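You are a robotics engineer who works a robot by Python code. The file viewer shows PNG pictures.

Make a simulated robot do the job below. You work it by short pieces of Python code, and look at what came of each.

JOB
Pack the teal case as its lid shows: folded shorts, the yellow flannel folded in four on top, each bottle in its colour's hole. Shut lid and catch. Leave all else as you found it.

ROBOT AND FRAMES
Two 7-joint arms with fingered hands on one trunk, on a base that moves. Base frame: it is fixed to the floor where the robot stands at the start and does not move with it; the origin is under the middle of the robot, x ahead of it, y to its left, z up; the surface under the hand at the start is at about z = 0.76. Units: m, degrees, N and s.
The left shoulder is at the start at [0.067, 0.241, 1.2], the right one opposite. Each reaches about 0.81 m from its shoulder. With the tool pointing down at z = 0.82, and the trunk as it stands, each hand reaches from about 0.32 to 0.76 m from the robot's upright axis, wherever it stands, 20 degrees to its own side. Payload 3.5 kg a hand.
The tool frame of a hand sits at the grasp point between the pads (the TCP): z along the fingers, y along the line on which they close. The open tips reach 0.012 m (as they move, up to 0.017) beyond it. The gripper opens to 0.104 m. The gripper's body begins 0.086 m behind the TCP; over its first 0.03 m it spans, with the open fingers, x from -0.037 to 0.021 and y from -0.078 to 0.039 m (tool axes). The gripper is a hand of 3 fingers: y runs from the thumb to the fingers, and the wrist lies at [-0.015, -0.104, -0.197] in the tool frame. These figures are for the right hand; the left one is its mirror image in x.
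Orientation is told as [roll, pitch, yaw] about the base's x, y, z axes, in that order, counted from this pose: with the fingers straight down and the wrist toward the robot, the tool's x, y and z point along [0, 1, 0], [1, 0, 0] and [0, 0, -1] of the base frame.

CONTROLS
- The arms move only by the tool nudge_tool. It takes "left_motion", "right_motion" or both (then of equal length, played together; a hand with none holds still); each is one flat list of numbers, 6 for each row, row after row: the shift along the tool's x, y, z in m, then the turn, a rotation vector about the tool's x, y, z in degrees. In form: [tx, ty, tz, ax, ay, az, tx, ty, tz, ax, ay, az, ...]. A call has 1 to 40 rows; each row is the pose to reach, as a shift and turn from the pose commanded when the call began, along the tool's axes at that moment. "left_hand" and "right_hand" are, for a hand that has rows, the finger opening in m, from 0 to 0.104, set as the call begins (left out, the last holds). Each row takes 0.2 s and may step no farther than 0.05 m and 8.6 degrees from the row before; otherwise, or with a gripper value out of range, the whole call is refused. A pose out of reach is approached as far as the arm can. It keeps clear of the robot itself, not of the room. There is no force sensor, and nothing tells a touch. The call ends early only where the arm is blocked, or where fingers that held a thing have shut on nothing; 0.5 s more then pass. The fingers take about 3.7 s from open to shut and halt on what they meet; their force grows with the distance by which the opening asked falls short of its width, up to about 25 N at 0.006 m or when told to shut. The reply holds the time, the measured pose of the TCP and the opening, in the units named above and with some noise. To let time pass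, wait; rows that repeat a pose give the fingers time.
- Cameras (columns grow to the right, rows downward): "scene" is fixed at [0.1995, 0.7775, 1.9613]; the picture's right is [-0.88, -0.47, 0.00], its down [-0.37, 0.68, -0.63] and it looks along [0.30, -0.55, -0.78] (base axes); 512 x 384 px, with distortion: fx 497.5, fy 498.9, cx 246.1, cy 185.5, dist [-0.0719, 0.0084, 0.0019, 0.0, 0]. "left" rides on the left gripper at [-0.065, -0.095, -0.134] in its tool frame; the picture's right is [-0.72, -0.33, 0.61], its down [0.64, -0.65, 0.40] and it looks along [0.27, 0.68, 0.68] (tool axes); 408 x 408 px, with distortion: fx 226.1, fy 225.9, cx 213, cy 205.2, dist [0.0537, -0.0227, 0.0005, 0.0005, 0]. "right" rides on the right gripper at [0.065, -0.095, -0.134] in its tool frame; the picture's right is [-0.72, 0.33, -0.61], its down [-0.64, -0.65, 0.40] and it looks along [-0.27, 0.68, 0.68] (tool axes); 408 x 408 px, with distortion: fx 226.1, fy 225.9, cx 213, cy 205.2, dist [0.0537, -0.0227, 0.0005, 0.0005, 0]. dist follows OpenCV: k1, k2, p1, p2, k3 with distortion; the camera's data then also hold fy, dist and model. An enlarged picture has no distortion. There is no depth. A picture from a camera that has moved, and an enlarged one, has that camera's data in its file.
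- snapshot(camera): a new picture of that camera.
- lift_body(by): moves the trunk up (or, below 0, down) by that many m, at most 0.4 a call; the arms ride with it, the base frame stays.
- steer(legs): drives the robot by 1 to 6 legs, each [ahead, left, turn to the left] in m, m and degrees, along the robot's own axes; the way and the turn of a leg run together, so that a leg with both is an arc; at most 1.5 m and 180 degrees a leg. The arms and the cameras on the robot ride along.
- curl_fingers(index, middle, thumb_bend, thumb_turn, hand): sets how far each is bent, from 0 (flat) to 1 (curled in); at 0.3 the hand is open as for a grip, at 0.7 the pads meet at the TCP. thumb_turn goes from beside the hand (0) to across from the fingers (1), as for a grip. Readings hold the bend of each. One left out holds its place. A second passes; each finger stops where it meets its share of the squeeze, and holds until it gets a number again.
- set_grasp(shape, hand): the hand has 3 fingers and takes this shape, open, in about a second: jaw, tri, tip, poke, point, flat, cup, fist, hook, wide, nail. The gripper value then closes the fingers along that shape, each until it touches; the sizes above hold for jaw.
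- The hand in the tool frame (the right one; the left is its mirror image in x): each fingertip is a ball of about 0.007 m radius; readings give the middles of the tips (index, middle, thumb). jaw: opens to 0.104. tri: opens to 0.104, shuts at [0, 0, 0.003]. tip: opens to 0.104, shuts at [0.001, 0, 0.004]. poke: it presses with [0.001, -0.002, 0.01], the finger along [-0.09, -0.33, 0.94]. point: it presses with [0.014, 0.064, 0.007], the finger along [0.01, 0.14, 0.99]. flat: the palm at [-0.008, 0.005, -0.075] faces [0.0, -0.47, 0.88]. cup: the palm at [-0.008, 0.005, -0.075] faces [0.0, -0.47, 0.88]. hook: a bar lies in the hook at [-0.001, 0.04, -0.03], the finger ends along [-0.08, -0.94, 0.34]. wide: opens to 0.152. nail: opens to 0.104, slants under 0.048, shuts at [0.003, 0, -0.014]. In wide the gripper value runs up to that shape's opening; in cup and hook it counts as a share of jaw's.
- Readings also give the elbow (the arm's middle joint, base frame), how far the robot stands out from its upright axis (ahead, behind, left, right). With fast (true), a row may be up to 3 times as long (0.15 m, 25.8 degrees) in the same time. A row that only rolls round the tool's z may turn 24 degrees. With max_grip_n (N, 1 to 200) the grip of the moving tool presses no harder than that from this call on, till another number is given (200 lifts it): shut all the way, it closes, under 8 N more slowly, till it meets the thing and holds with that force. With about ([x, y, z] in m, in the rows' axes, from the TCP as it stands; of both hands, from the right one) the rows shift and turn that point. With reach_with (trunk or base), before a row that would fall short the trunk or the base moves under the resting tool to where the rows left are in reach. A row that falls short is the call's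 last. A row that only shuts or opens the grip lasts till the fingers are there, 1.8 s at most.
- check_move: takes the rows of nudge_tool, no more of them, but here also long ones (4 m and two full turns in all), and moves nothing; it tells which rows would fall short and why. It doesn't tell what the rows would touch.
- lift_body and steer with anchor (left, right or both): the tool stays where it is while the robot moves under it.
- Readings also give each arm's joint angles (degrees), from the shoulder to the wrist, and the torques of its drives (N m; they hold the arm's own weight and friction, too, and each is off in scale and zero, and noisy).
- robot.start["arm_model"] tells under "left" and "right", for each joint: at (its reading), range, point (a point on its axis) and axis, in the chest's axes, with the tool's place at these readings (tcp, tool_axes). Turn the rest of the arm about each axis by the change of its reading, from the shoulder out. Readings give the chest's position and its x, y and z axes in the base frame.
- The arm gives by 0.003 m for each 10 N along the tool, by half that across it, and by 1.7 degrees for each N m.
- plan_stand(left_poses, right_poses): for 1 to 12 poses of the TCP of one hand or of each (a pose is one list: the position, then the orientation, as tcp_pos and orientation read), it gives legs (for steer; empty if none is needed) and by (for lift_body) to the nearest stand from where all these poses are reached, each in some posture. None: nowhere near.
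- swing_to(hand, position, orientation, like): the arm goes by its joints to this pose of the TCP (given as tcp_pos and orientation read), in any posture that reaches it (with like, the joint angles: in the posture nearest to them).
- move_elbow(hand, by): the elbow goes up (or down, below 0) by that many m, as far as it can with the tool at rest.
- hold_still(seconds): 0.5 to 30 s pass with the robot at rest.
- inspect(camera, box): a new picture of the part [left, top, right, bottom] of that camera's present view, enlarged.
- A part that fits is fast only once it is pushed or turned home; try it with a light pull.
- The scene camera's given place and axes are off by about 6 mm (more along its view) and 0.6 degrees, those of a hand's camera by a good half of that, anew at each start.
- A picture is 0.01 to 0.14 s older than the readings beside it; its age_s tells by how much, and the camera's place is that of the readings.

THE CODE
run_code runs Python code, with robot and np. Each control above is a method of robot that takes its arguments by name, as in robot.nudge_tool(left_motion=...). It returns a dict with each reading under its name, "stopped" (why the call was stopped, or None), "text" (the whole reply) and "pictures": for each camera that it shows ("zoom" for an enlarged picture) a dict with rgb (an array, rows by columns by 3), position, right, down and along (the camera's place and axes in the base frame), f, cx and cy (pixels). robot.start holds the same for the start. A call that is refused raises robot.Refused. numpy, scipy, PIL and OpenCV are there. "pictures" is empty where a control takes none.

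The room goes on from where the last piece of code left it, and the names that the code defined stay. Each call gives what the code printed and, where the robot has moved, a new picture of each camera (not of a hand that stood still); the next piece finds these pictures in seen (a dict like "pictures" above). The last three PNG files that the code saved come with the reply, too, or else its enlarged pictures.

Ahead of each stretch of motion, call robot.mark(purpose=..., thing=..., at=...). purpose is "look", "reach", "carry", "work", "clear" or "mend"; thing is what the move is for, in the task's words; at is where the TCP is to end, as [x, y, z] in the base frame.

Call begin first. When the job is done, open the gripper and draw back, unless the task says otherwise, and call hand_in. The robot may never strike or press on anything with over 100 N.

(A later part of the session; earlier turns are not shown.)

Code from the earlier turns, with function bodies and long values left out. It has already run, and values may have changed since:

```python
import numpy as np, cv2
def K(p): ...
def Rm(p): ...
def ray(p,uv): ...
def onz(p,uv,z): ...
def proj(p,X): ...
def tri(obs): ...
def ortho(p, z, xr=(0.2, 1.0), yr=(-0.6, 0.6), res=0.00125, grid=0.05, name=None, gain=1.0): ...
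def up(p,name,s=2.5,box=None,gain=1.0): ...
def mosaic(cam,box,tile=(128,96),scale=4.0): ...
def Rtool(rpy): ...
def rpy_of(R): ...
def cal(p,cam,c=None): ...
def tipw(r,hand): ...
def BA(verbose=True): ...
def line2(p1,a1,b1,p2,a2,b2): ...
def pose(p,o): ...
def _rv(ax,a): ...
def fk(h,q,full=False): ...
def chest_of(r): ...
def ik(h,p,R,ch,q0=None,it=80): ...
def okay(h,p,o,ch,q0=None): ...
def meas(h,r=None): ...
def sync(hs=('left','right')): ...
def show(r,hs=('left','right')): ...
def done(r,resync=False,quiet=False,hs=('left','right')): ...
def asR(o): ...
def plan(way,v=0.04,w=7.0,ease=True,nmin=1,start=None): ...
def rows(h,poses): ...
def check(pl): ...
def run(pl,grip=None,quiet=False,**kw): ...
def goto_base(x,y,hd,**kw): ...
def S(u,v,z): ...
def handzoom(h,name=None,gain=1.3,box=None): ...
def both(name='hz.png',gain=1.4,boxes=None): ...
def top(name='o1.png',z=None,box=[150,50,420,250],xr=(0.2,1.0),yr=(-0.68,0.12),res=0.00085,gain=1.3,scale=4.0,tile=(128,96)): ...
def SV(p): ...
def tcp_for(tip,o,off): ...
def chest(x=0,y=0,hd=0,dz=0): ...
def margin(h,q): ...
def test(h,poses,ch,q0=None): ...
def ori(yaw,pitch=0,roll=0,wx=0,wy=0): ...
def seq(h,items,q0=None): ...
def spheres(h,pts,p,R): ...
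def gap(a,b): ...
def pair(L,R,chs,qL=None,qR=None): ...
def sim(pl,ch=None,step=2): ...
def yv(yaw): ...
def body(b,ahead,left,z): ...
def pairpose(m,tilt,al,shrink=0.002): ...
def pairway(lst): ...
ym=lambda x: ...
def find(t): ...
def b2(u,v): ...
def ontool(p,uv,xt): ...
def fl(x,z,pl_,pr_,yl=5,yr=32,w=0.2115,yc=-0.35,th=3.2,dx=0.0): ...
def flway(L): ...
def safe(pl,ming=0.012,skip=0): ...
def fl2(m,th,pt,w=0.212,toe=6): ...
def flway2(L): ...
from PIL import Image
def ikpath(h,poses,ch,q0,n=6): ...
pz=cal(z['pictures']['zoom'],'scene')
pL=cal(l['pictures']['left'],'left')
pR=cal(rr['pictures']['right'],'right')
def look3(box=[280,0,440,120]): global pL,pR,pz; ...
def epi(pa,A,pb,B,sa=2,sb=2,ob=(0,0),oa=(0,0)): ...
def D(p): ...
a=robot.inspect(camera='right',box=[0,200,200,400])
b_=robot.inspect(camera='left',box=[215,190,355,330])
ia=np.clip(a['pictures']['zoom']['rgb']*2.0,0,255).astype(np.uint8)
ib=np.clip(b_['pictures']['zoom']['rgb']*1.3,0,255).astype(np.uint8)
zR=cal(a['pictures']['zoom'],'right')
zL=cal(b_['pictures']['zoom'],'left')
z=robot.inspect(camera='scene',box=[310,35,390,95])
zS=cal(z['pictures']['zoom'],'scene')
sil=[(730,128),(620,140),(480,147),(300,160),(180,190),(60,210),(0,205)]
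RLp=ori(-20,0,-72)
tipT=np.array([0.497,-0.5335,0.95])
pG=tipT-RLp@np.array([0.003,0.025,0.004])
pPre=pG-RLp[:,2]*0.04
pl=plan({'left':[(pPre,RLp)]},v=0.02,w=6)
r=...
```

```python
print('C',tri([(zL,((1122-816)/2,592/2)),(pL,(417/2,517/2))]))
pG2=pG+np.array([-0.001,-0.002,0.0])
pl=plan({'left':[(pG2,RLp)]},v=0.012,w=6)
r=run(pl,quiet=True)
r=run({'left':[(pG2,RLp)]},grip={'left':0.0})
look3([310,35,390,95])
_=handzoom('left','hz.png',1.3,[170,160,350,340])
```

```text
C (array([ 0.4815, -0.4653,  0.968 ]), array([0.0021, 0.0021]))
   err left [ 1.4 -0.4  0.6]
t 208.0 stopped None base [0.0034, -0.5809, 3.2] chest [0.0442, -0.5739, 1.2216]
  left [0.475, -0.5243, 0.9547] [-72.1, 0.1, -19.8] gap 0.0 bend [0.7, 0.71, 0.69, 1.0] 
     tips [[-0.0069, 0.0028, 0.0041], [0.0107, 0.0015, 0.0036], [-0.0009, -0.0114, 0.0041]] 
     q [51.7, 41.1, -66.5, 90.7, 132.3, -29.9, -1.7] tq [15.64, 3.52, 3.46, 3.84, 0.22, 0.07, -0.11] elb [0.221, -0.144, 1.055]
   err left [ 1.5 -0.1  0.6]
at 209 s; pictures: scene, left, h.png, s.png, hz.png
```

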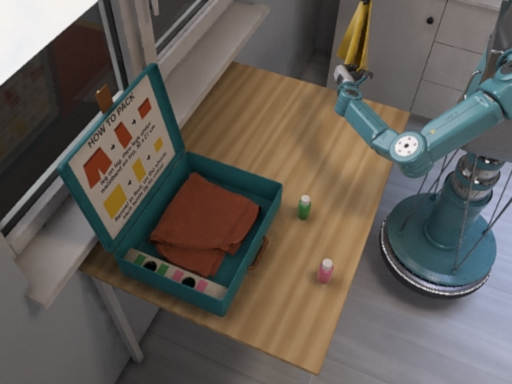

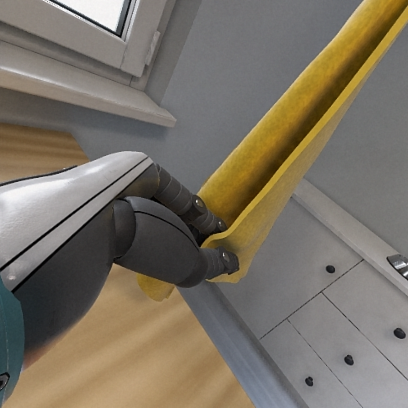

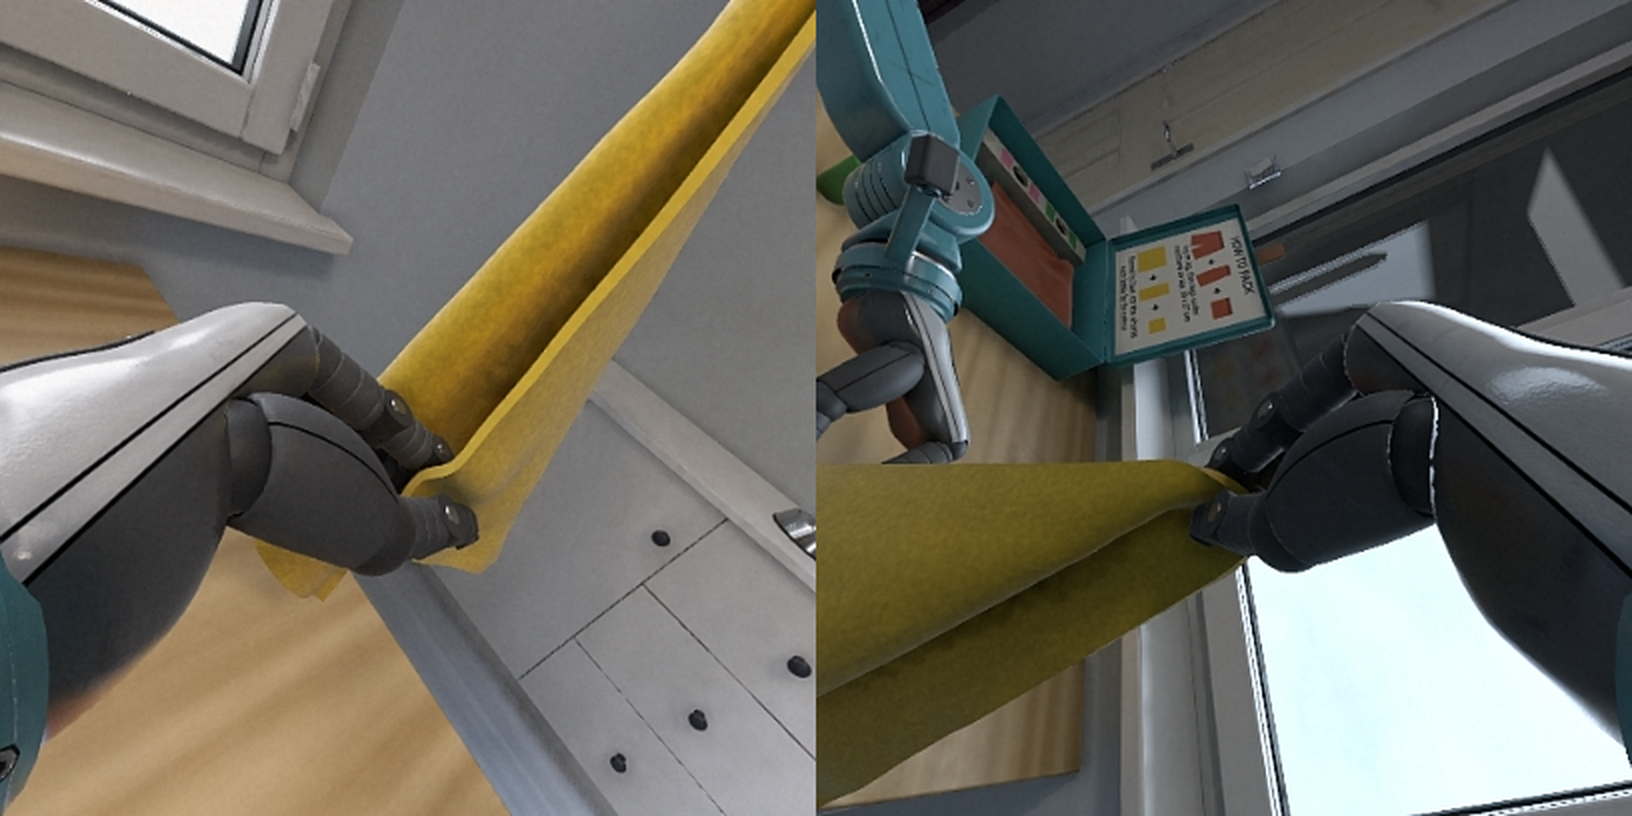

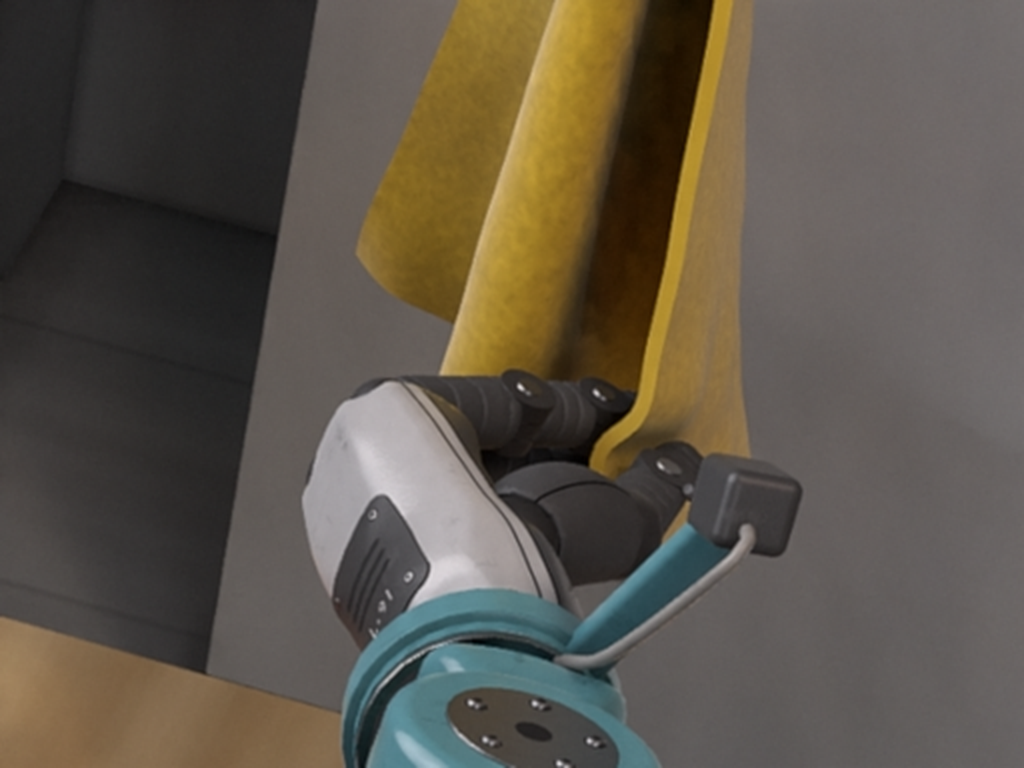

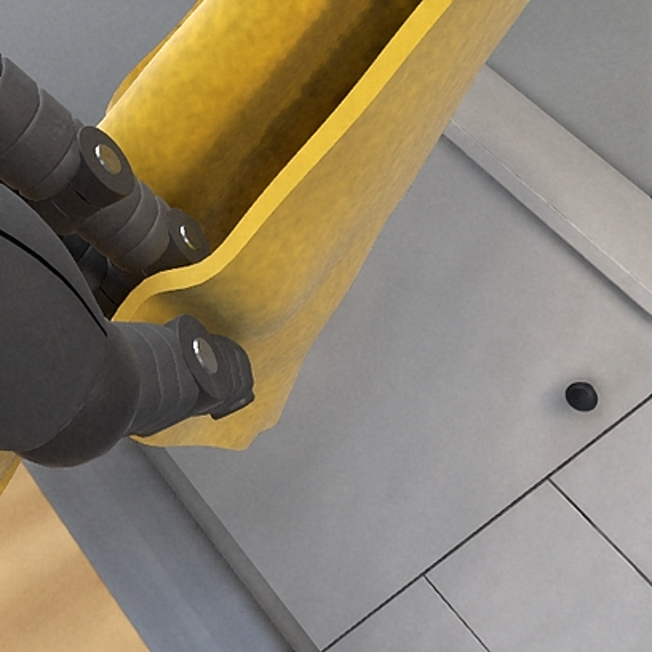

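```python
def lr(pR_,phi,hd,L=0.218):
    d=np.array([np.sin(np.radians(phi))*np.cos(np.radians(hd)),np.sin(np.radians(phi))*np.sin(np.radians(hd)),-np.cos(np.radians(phi))])
    return np.array(pR_)+L*d
Rw=[([0.505,-0.595,1.165],ori(52,-21,-15)),([0.493,-0.625,1.125],ori(28,-19,-5)),([0.48,-0.644,1.06],ori(7,-16,5))]
Lw=[(lr(Rw[0][0],40,108),ori(-14,-5,-49)),(lr(Rw[1][0],66,98),ori(-7,-11,-26)),(lr(Rw[2][0],90,93.8,0.221),ori(0,-16,-4))]
pl=plan({'left':Lw,'right':[(np.array(p),R) for p,R in Rw]},v=0.03,w=6)
print([round(float(np.linalg.norm(a[0]-b_[0])),3) for a,b_ in zip(pl['left'],pl['right'])])
if safe(pl):
    robot.mark(purpose='carry',thing='yellow flannel',at=[0.48,-0.644,1.06])
    r=run(pl)
```

```text
[0.222, 0.219, 0.218, 0.218, 0.218, 0.218, 0.218, 0.218, 0.218, 0.217, 0.217, 0.217, 0.219, 0.22, 0.221]
min gap 0.090 at 14 elbow z min {'left': np.float64(1.066), 'right': np.float64(1.262)}
15 rows: every row is in reach
left fingertips at the last pose, as now bent (base frame): [[0.471, -0.43, 1.058], [0.469, -0.412, 1.056], [0.457, -0.423, 1.053]]
right fingertips at the last pose, as now bent (base frame): [[0.481, -0.637, 1.058], [0.483, -0.651, 1.056], [0.472, -0.644, 1.055]]
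t 214.8 stopped None base [0.0034, -0.5809, 3.2] chest [0.0439, -0.5737, 1.2225]
  left [0.4663, -0.423, 1.0607] [-4.2, -16.2, 0.4] gap 0.0 bend [0.7, 0.71, 0.69, 1.0] 
     tips [[-0.0072, 0.003, 0.0039], [0.0112, 0.0015, 0.0056], [0.0011, -0.0109, 0.0044]] 
     q [99.2, 47.1, -92.9, 136.7, 37.2, -82.8, 92.2] tq [14.69, 0.44, 3.63, 0.08, -0.62, 0.07, -0.09] elb [0.265, -0.119, 1.229]
  right [0.4789, -0.6436, 1.0605] [4.9, -16.0, 7.1] gap 0.0 bend [0.7, 0.71, 0.7, 1.0] 
     tips [[0.0072, 0.0018, 0.0034], [-0.0092, 0.002, 0.0042], [0.0004, -0.0089, 0.004]] 
     q [107.3, 40.1, -101.4, 134.4, 38.8, -80.3, 99.9] tq [14.51, 0.75, 7.65, -0.79, -1.1, -0.14, 0.08] elb [0.333, -0.971, 1.261]
   err left [0.9 0.5 0.7]
   err right [-1.1  0.4  0.5]
at 215 s; pictures: scene, right, left
```

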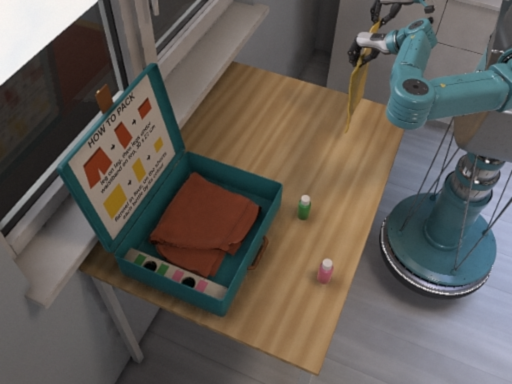

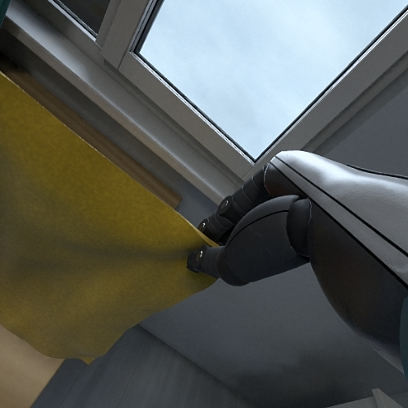

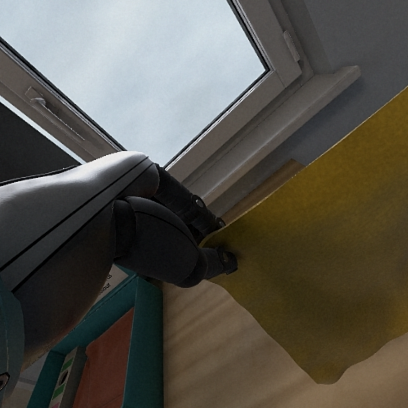

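```python
look3()
```

```text
at 216 s; pictures: h.png, s.png
```

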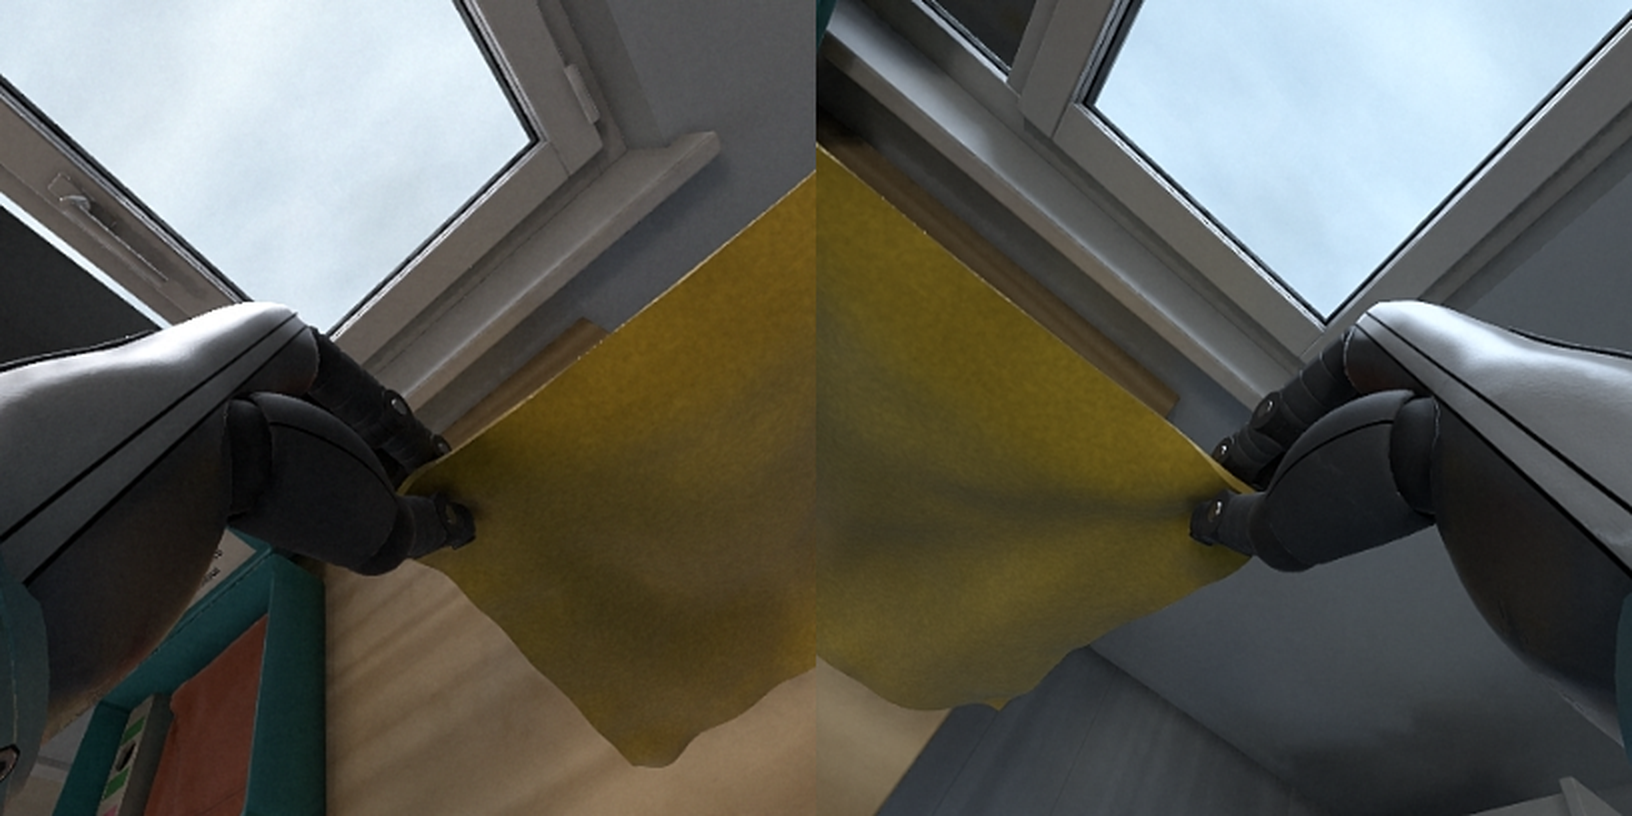

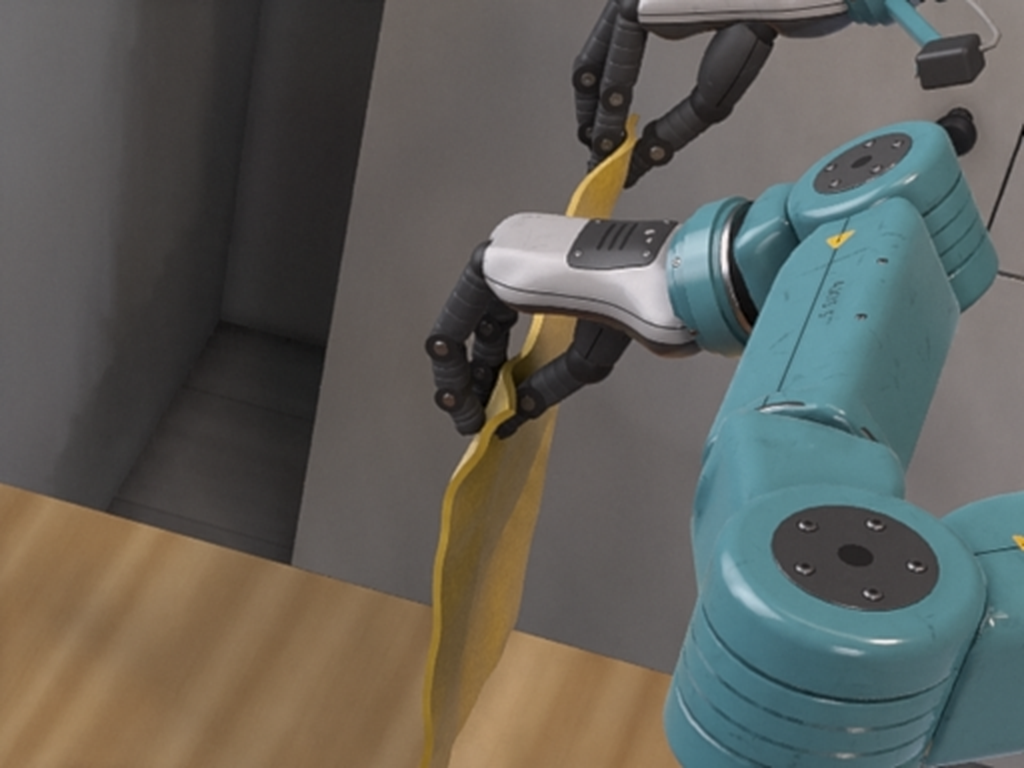

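```python
z2=robot.inspect(camera='scene',box=[310,80,390,140]); zS=cal(z2['pictures']['zoom'],'scene')
Image.fromarray(z2['pictures']['zoom']['rgb']).resize((1024,768),Image.LANCZOS).save('s.png')
def onx(p,uv,x0,y0,yaw=3.8):
    o,d=ray(p,uv); n=np.array([np.cos(np.radians(yaw)),np.sin(np.radians(yaw)),0]); return o+d*((np.array([x0,y0,0])-o)@n)/(d@n)
for x0 in (0.465,0.48):
    print(x0,'B',np.round(onx(pL,(635/2,767/2),x0,-0.53),3),'A',np.round(onx(pR,((1000-816)/2,710/2),x0,-0.53),3), 'mid',np.round(onx(pL,(815/2,668/2),x0,-0.53),3),np.round(onx(pR,(0,657/2),x0,-0.53),3))
sp=cal(robot.snapshot(camera='scene')['pictures']['scene'],'scene')
print(tri([(sp,(346.5,131.5)),(pL,(635/2,767/2))]))
```

```text
0.465 B [ 0.455 -0.375  0.796] A [ 0.473 -0.647  0.84 ] mid [ 0.463 -0.502  0.783] [ 0.466 -0.543  0.772]
0.48 B [ 0.469 -0.362  0.751] A [ 0.488 -0.652  0.8  ] mid [ 0.478 -0.504  0.737] [ 0.48  -0.535  0.725]
(array([ 0.4463, -0.3813,  0.8193]), array([0.0008, 0.0008]))
at 216 s; pictures: s.png
```

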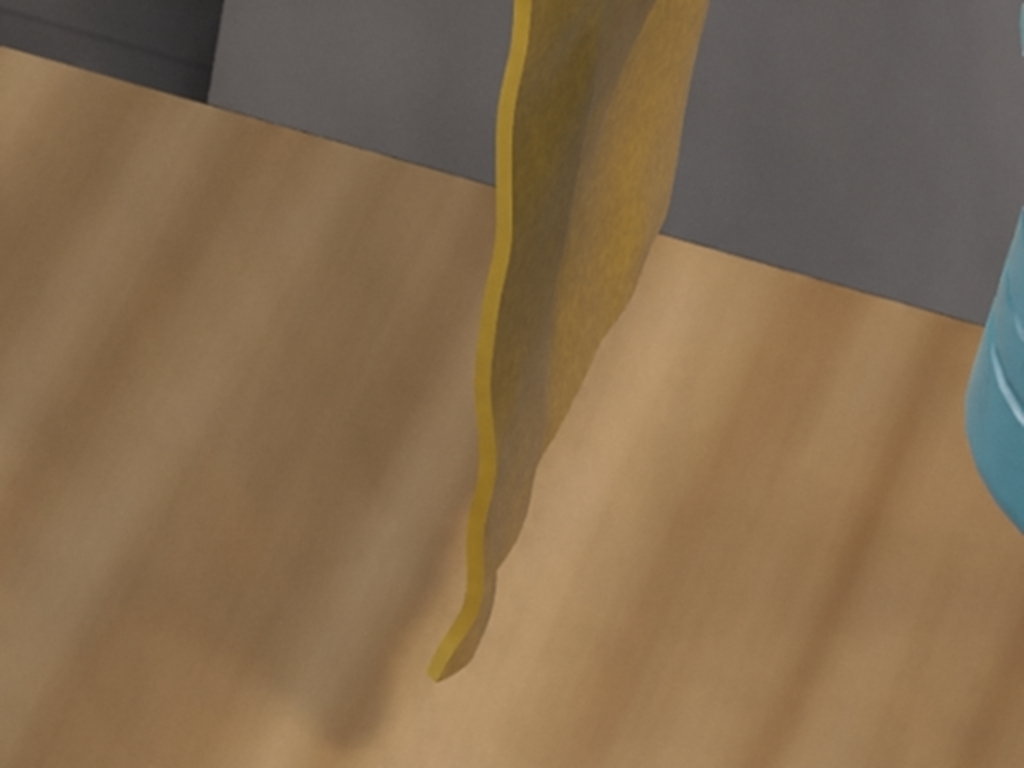

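```python
uF=np.array([np.cos(np.radians(3.8)),np.sin(np.radians(3.8)),0]); vF=np.array([-uF[1],uF[0],0])
R0F=np.array([0.48,-0.654,0]); SP=0.222
def dr(s_,z_,pt,dl=0.0):
    return (R0F+uF*s_+vF*SP+[0,0,z_+dl],ori(0,pt,-4)),(R0F+uF*s_+[0,0,z_],ori(7,pt,5))
W=[dr(0.006,1.02,-12),dr(0.03,1.0,-8),dr(0.06,0.982,-5),dr(0.11,0.937,0),dr(0.167,0.88,0)]
pl=plan({'left':[w[0] for w in W],'right':[w[1] for w in W]},v=0.02,w=6)
if safe(pl):
    robot.mark(purpose='work',thing='yellow flannel',at=W[-1][1][0].round(3).tolist())
    r=run(pl)
    look3([270,40,430,160])
```

```text
min gap 0.087 at 11 elbow z min {'left': np.float64(1.156), 'right': np.float64(1.175)}
15 rows: every row is in reach
left fingertips at the last pose, as now bent (base frame): [[0.636, -0.428, 0.877], [0.635, -0.41, 0.875], [0.622, -0.42, 0.876]]
right fingertips at the last pose, as now bent (base frame): [[0.647, -0.635, 0.877], [0.649, -0.65, 0.875], [0.637, -0.643, 0.877]]
t 219.4 stopped None base [0.0034, -0.581, 3.2] chest [0.0437, -0.5739, 1.2234]
  left [0.6327, -0.4212, 0.8804] [-4.0, -0.2, 0.2] gap 0.0 bend [0.7, 0.71, 0.69, 1.0] 
     tips [[-0.0072, 0.003, 0.0039], [0.0112, 0.0015, 0.0056], [0.0011, -0.0109, 0.0044]] 
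     q [83.8, 24.3, -97.5, 72.1, 50.7, -49.2, 63.5] tq [20.74, 1.06, 3.64, 1.01, -0.37, 0.16, -0.03] elb [0.323, -0.219, 1.154]
  right [0.6461, -0.6429, 0.8803] [5.2, -0.2, 7.1] gap 0.0 bend [0.7, 0.71, 0.7, 1.0] 
     tips [[0.0072, 0.0018, 0.0034], [-0.0086, 0.0018, 0.004], [0.0004, -0.0089, 0.004]] 
     q [88.4, 21.6, -105.9, 70.7, 55.1, -44.4, 67.5] tq [20.66, 0.22, 7.89, -1.0, -0.45, 0.34, 0.06] elb [0.368, -0.882, 1.172]
   err left [0.8 0.2 0.4]
   err right [-0.5  0.   0.3]
at 220 s; pictures: scene, right, left, h.png, s.png
```

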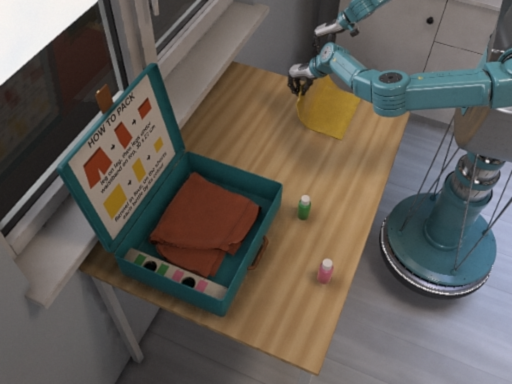

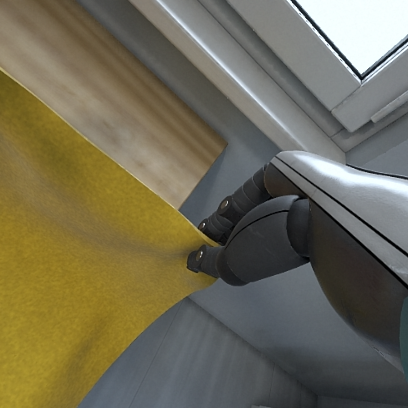

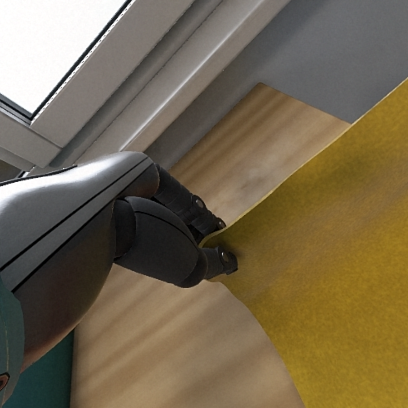

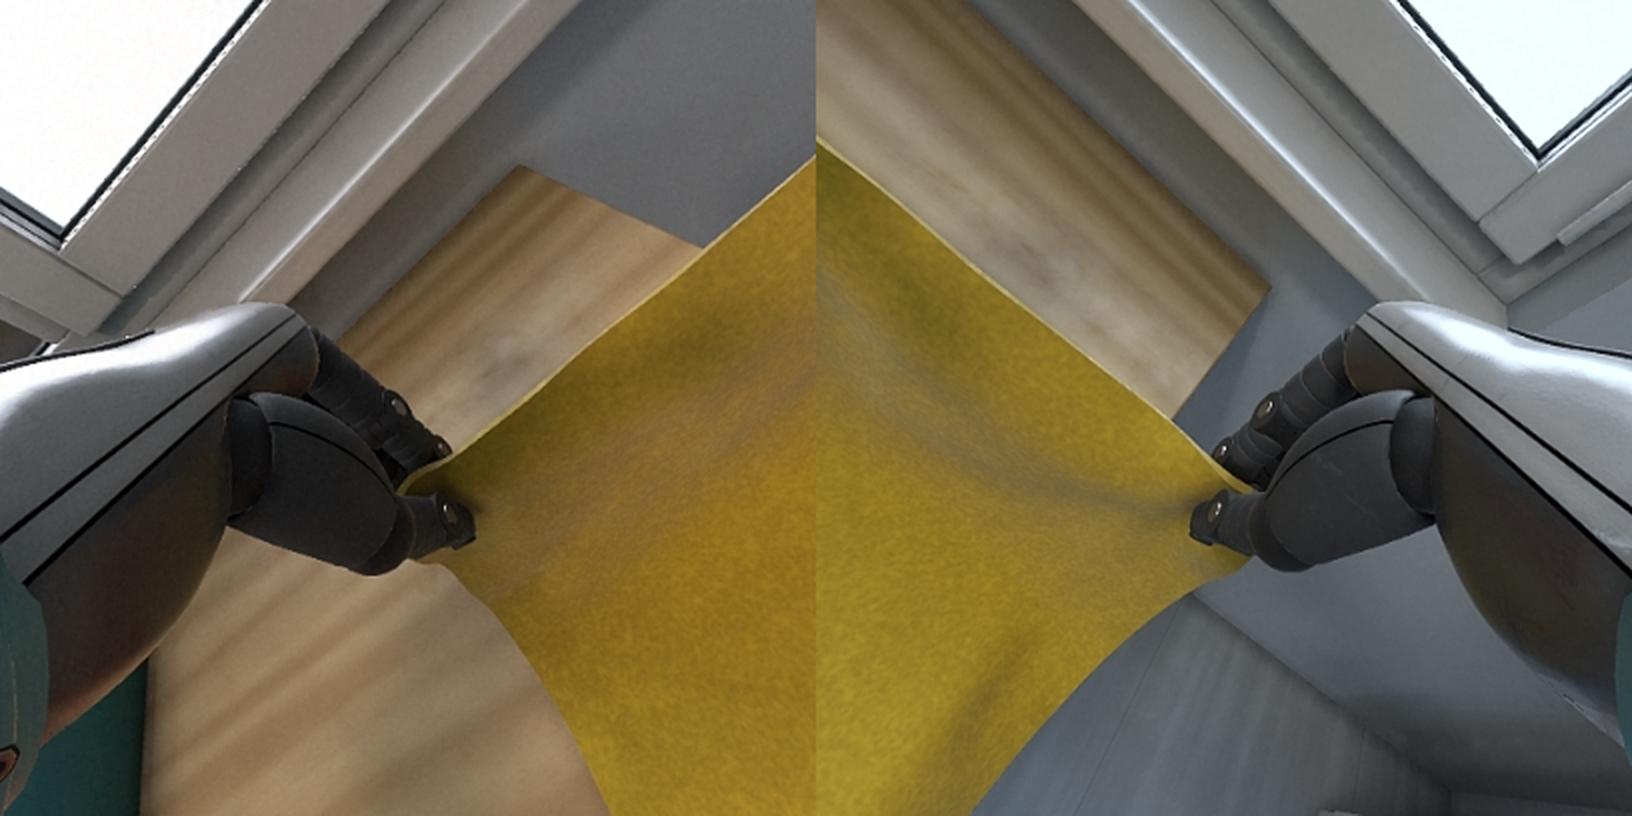

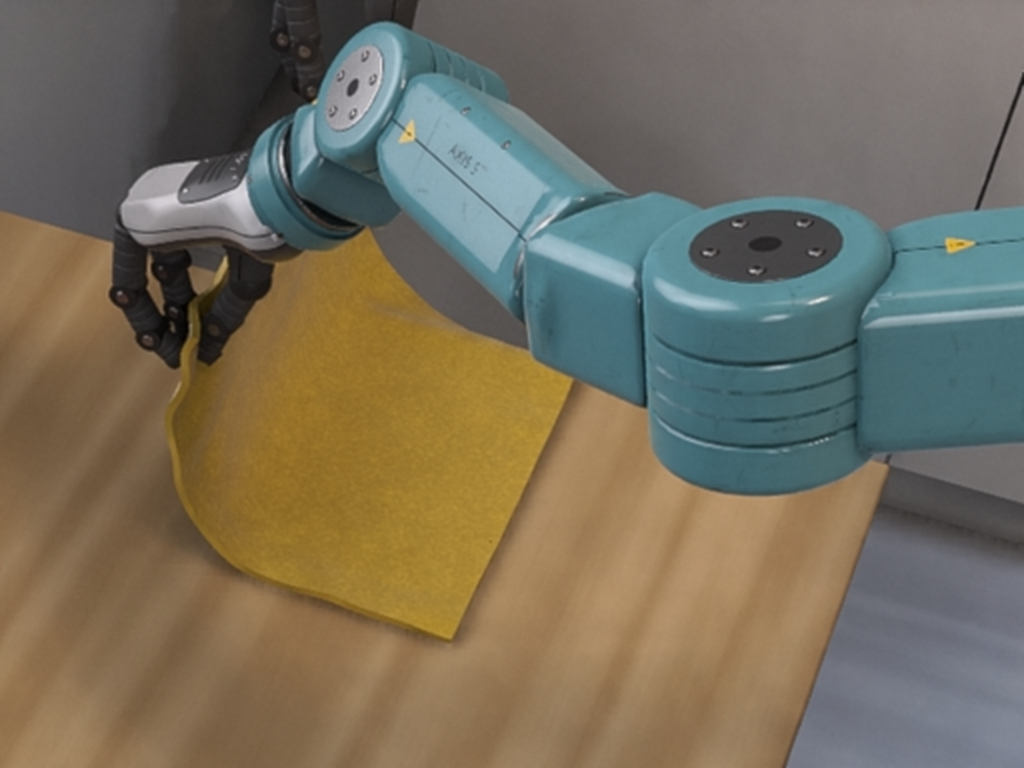

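```python
for nm,uv in [('B',(453,637)),('edge',(500,538)),('edge',(540,452)),('edge@tbl',(573,380)),('left',(350,608)),('left',(250,574)),('right',(525,349)),('right',(470,331))]:
    p_=onz(pz,(uv[0]/2,uv[1]/2),0.765); print(nm,np.round(p_,3),'s',round((p_-R0F)@uF,3),'t',round((p_-R0F)@vF,3))
for uv in [(0,213),(110,241),(640,404),(885,463)]:
    p_=onz(pz,(uv[0]/2,uv[1]/2),0.76); print('table',np.round(p_,3),'s',round((p_-R0F)@uF,3),'t',round((p_-R0F)@vF,3))
for uv in [(1270-816,288),(1172-816,418)]:
    p_=onz(pR,(uv[0]/2,uv[1]/2),0.76); print('table R',np.round(p_,3),'s',round((p_-R0F)@uF,3),'t',round((p_-R0F)@vF,3))
for uv in [(520,165),(703,248)]:
    p_=onz(pL,(uv[0]/2,uv[1]/2),0.76); print('table L',np.round(p_,3),'s',round((p_-R0F)@uF,3),'t',round((p_-R0F)@vF,3))
```

```text
B [ 0.458 -0.394  0.765] s -0.005 t 0.261
edge [ 0.462 -0.477  0.765] s -0.006 t 0.178
edge [ 0.467 -0.552  0.765] s -0.006 t 0.103
edge@tbl [ 0.471 -0.617  0.765] s -0.006 t 0.037
left [ 0.514 -0.388  0.765] s 0.052 t 0.263
left [ 0.572 -0.387  0.765] s 0.109 t 0.261
right [ 0.505 -0.63   0.765] s 0.026 t 0.023
right [ 0.538 -0.629  0.765] s 0.06 t 0.021
table [ 0.829 -0.602  0.76 ] s 0.351 t 0.028
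table [ 0.759 -0.61   0.76 ] s 0.281 t 0.026
table [ 0.432 -0.622  0.76 ] s -0.046 t 0.035
table [ 0.295 -0.64   0.76 ] s -0.184 t 0.026
table R [ 0.978 -0.596  0.76 ] s 0.501 t 0.025
table R [ 0.756 -0.611  0.76 ] s 0.279 t 0.025
table L [ 0.981 -0.595  0.76 ] s 0.504 t 0.026
table L [ 0.752 -0.61   0.76 ] s 0.275 t 0.026
at 220 s; pictures: none, as the robot has not moved
```

```python
def dr2(s_,z_,pt,ds=0.0):
    return (R0F+uF*(s_+ds)+vF*SP+[0,0,z_],ori(0,pt,-4)),(R0F+uF*s_+[0,0,z_],ori(7,pt,5))
W=[dr2(0.135,0.877,-8),dr2(0.10,0.866,-18,0.001),dr2(0.06,0.832,-28,0.003),dr2(0.035,0.808,-33,0.004),dr2(0.021,0.796,-35,0.005)]
pl=plan({'left':[w[0] for w in W],'right':[w[1] for w in W]},v=0.018,w=6)
if safe(pl):
    robot.mark(purpose='work',thing='yellow flannel',at=W[-1][1][0].round(3).tolist())
    r=run(pl)
    look3([270,40,430,160])
```

```text
min gap 0.087 at 0 elbow z min {'left': np.float64(1.038), 'right': np.float64(1.051)}
12 rows: every row is in reach
left fingertips at the last pose, as now bent (base frame): [[0.497, -0.438, 0.795], [0.497, -0.42, 0.793], [0.486, -0.43, 0.787]]
right fingertips at the last pose, as now bent (base frame): [[0.502, -0.644, 0.795], [0.505, -0.659, 0.794], [0.494, -0.652, 0.789]]
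t 222.5 stopped None base [0.0034, -0.581, 3.2] chest [0.0439, -0.5739, 1.2229]
  left [0.4927, -0.431, 0.7962] [-3.9, -35.1, 0.2] gap 0.0 bend [0.7, 0.71, 0.69, 1.0] 
     tips [[-0.0072, 0.003, 0.0039], [0.0112, 0.0015, 0.0056], [0.0008, -0.0095, 0.0028]] 
     q [54.1, 35.3, -104.6, 101.4, -36.1, -70.0, 115.6] tq [13.09, 1.52, 2.64, 3.55, -0.63, -0.27, -0.02] elb [0.23, -0.171, 1.038]
  right [0.4993, -0.6517, 0.7965] [5.1, -35.0, 6.9] gap 0.0 bend [0.7, 0.71, 0.7, 1.0] 
     tips [[0.0072, 0.0018, 0.0034], [-0.0086, 0.0025, 0.0039], [0.0004, -0.0089, 0.004]] 
     q [59.9, 32.5, -112.9, 101.7, -33.7, -73.3, 120.8] tq [12.95, 1.07, 5.97, 1.2, -0.95, -0.44, 0.09] elb [0.294, -0.94, 1.051]
   err left [ 1.5 -0.2  0.2]
   err right [-1.7  0.9  0.5]
at 223 s; pictures: scene, right, left, h.png, s.png
```

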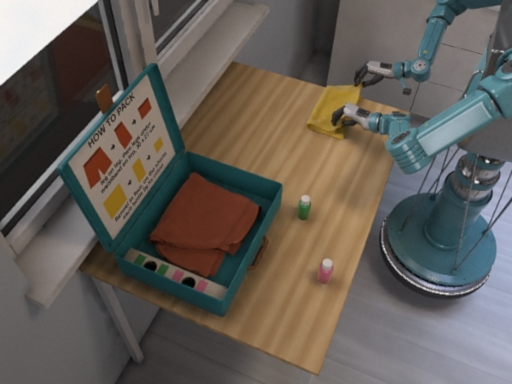

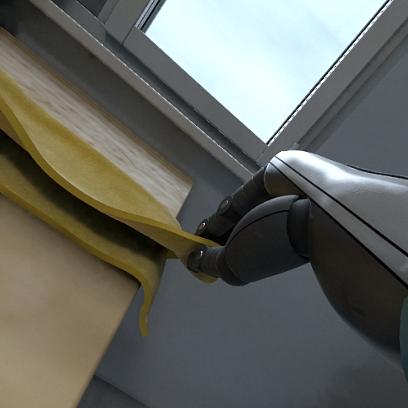

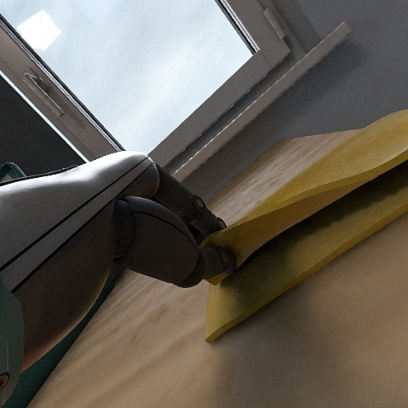

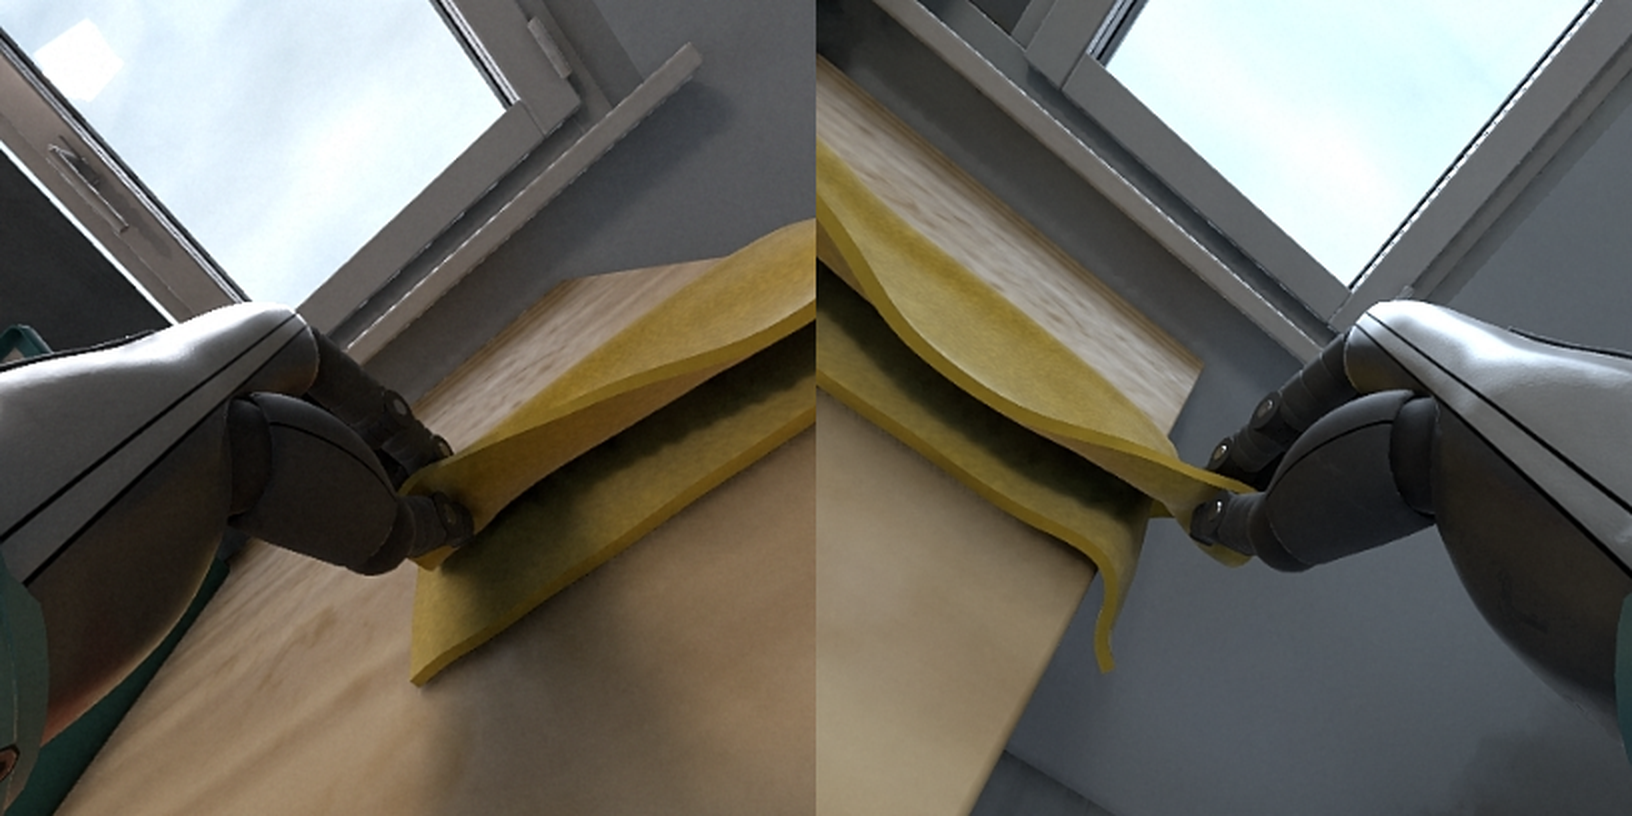

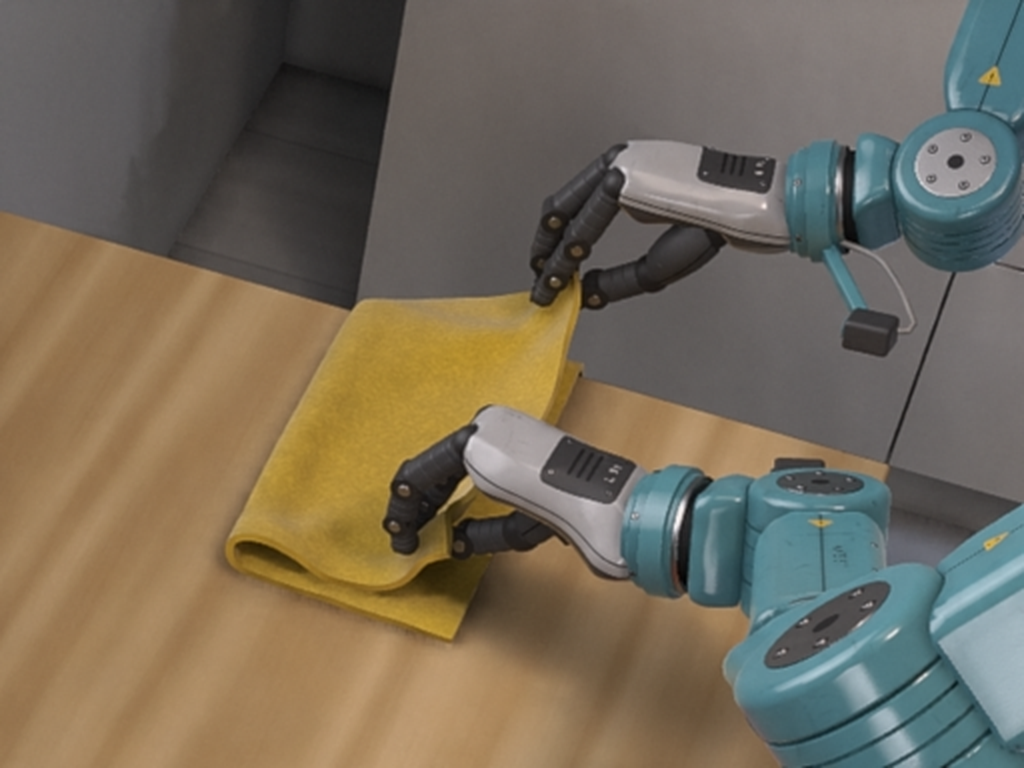

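```python
def st(p_): return (round(float((p_-R0F)@uF),3),round(float((p_-R0F)@vF),3),round(float(p_[2]),3))
topS=[(578,275),(578,310),(565,360),(548,415),(500,470),(470,497),(448,520),(449,558),(425,566),(405,583),(380,589),(340,583),(300,560),(260,540),(235,542)]
e=epi(pR,[(1240,486),(1180,468),(1100,440),(1000,402),(920,345),(870,280)],pz,topS[:5],oa=(816,0)); print([st(x) for x in e])
e=epi(pL,[(405,487),(440,468),(470,455),(560,415),(650,380),(750,345),(810,315)],pz,topS[:8]); print([st(x) for x in e])
print('nose',st(onz(pz,(227/2,553/2),0.773)),st(onz(pz,(358/2,302/2),0.775)),st(onz(pz,(290/2,420/2),0.775)))
print('B',st(onz(pz,(453/2,637/2),0.765)), st(onz(pL,(418/2,684/2),0.762)))
for uv in [(1108,668),(1103,630),(1110,590),(1100,555),(1060,525)]:
    print('A side',st(onx(pR,((uv[0]-816)/2,uv[1]/2),*(R0F+uF*-0.006)[:2])))
print('table edge',st(onz(pR,((1092-816)/2,568/2),0.76)),st(onz(pR,((975-816)/2,805/2),0.76)))
_=both(gain=1.5,boxes=[[170,200,330,360],[90,190,250,350]])
```

```text
(1240, 486) [ 0.489 -0.651  0.808] 0.0 [578. 277.]
(1180, 468) [ 0.48  -0.63   0.803] 0.0 [578. 310.]
(1100, 440) [ 0.476 -0.604  0.796] 0.0 [568. 349.]
(1000, 402) [ 0.471 -0.574  0.788] 0.0001 [554. 395.]
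(920, 345) [ 0.469 -0.547  0.788] 0.0001 [541. 424.]
(870, 280) [ 0.47  -0.527  0.795] 0.0001 [529. 437.]
[(0.009, 0.003, 0.808), (0.002, 0.024, 0.803), (-0.001, 0.05, 0.796), (-0.003, 0.08, 0.788), (-0.003, 0.107, 0.788), (-0.002, 0.128, 0.795)]
(405, 487) [ 0.481 -0.428  0.811] 0.0 [448. 520.]
(440, 468) [ 0.479 -0.443  0.81 ] 0.0 [462. 506.]
(470, 455) [ 0.478 -0.454  0.807] 0.0001 [470. 497.]
(560, 415) [ 0.473 -0.486  0.802] 0.0001 [499. 471.]
(650, 380) [ 0.472 -0.512  0.795] 0.0003 [516. 451.]
(750, 345) [ 0.472 -0.539  0.786] 0.0002 [530. 436.]
(810, 315) [ 0.47  -0.554  0.784] 0.0001 [542. 422.]
[(0.016, 0.225, 0.811), (0.013, 0.211, 0.81), (0.011, 0.199, 0.807), (0.004, 0.168, 0.802), (0.001, 0.142, 0.795), (-0.0, 0.116, 0.786), (-0.003, 0.1, 0.784)]
nose (0.124, 0.259, 0.773) (0.125, 0.035, 0.775) (0.127, 0.147, 0.775)
B (-0.005, 0.261, 0.765) (-0.007, 0.261, 0.762)
A side (-0.006, -0.0, 0.733)
A side (-0.006, 0.01, 0.744)
A side (-0.006, 0.017, 0.758)
A side (-0.006, 0.027, 0.766)
A side (-0.006, 0.043, 0.767)
table edge (-0.005, 0.026, 0.76) (-0.076, 0.024, 0.76)
at 223 s; pictures: hz.png
```

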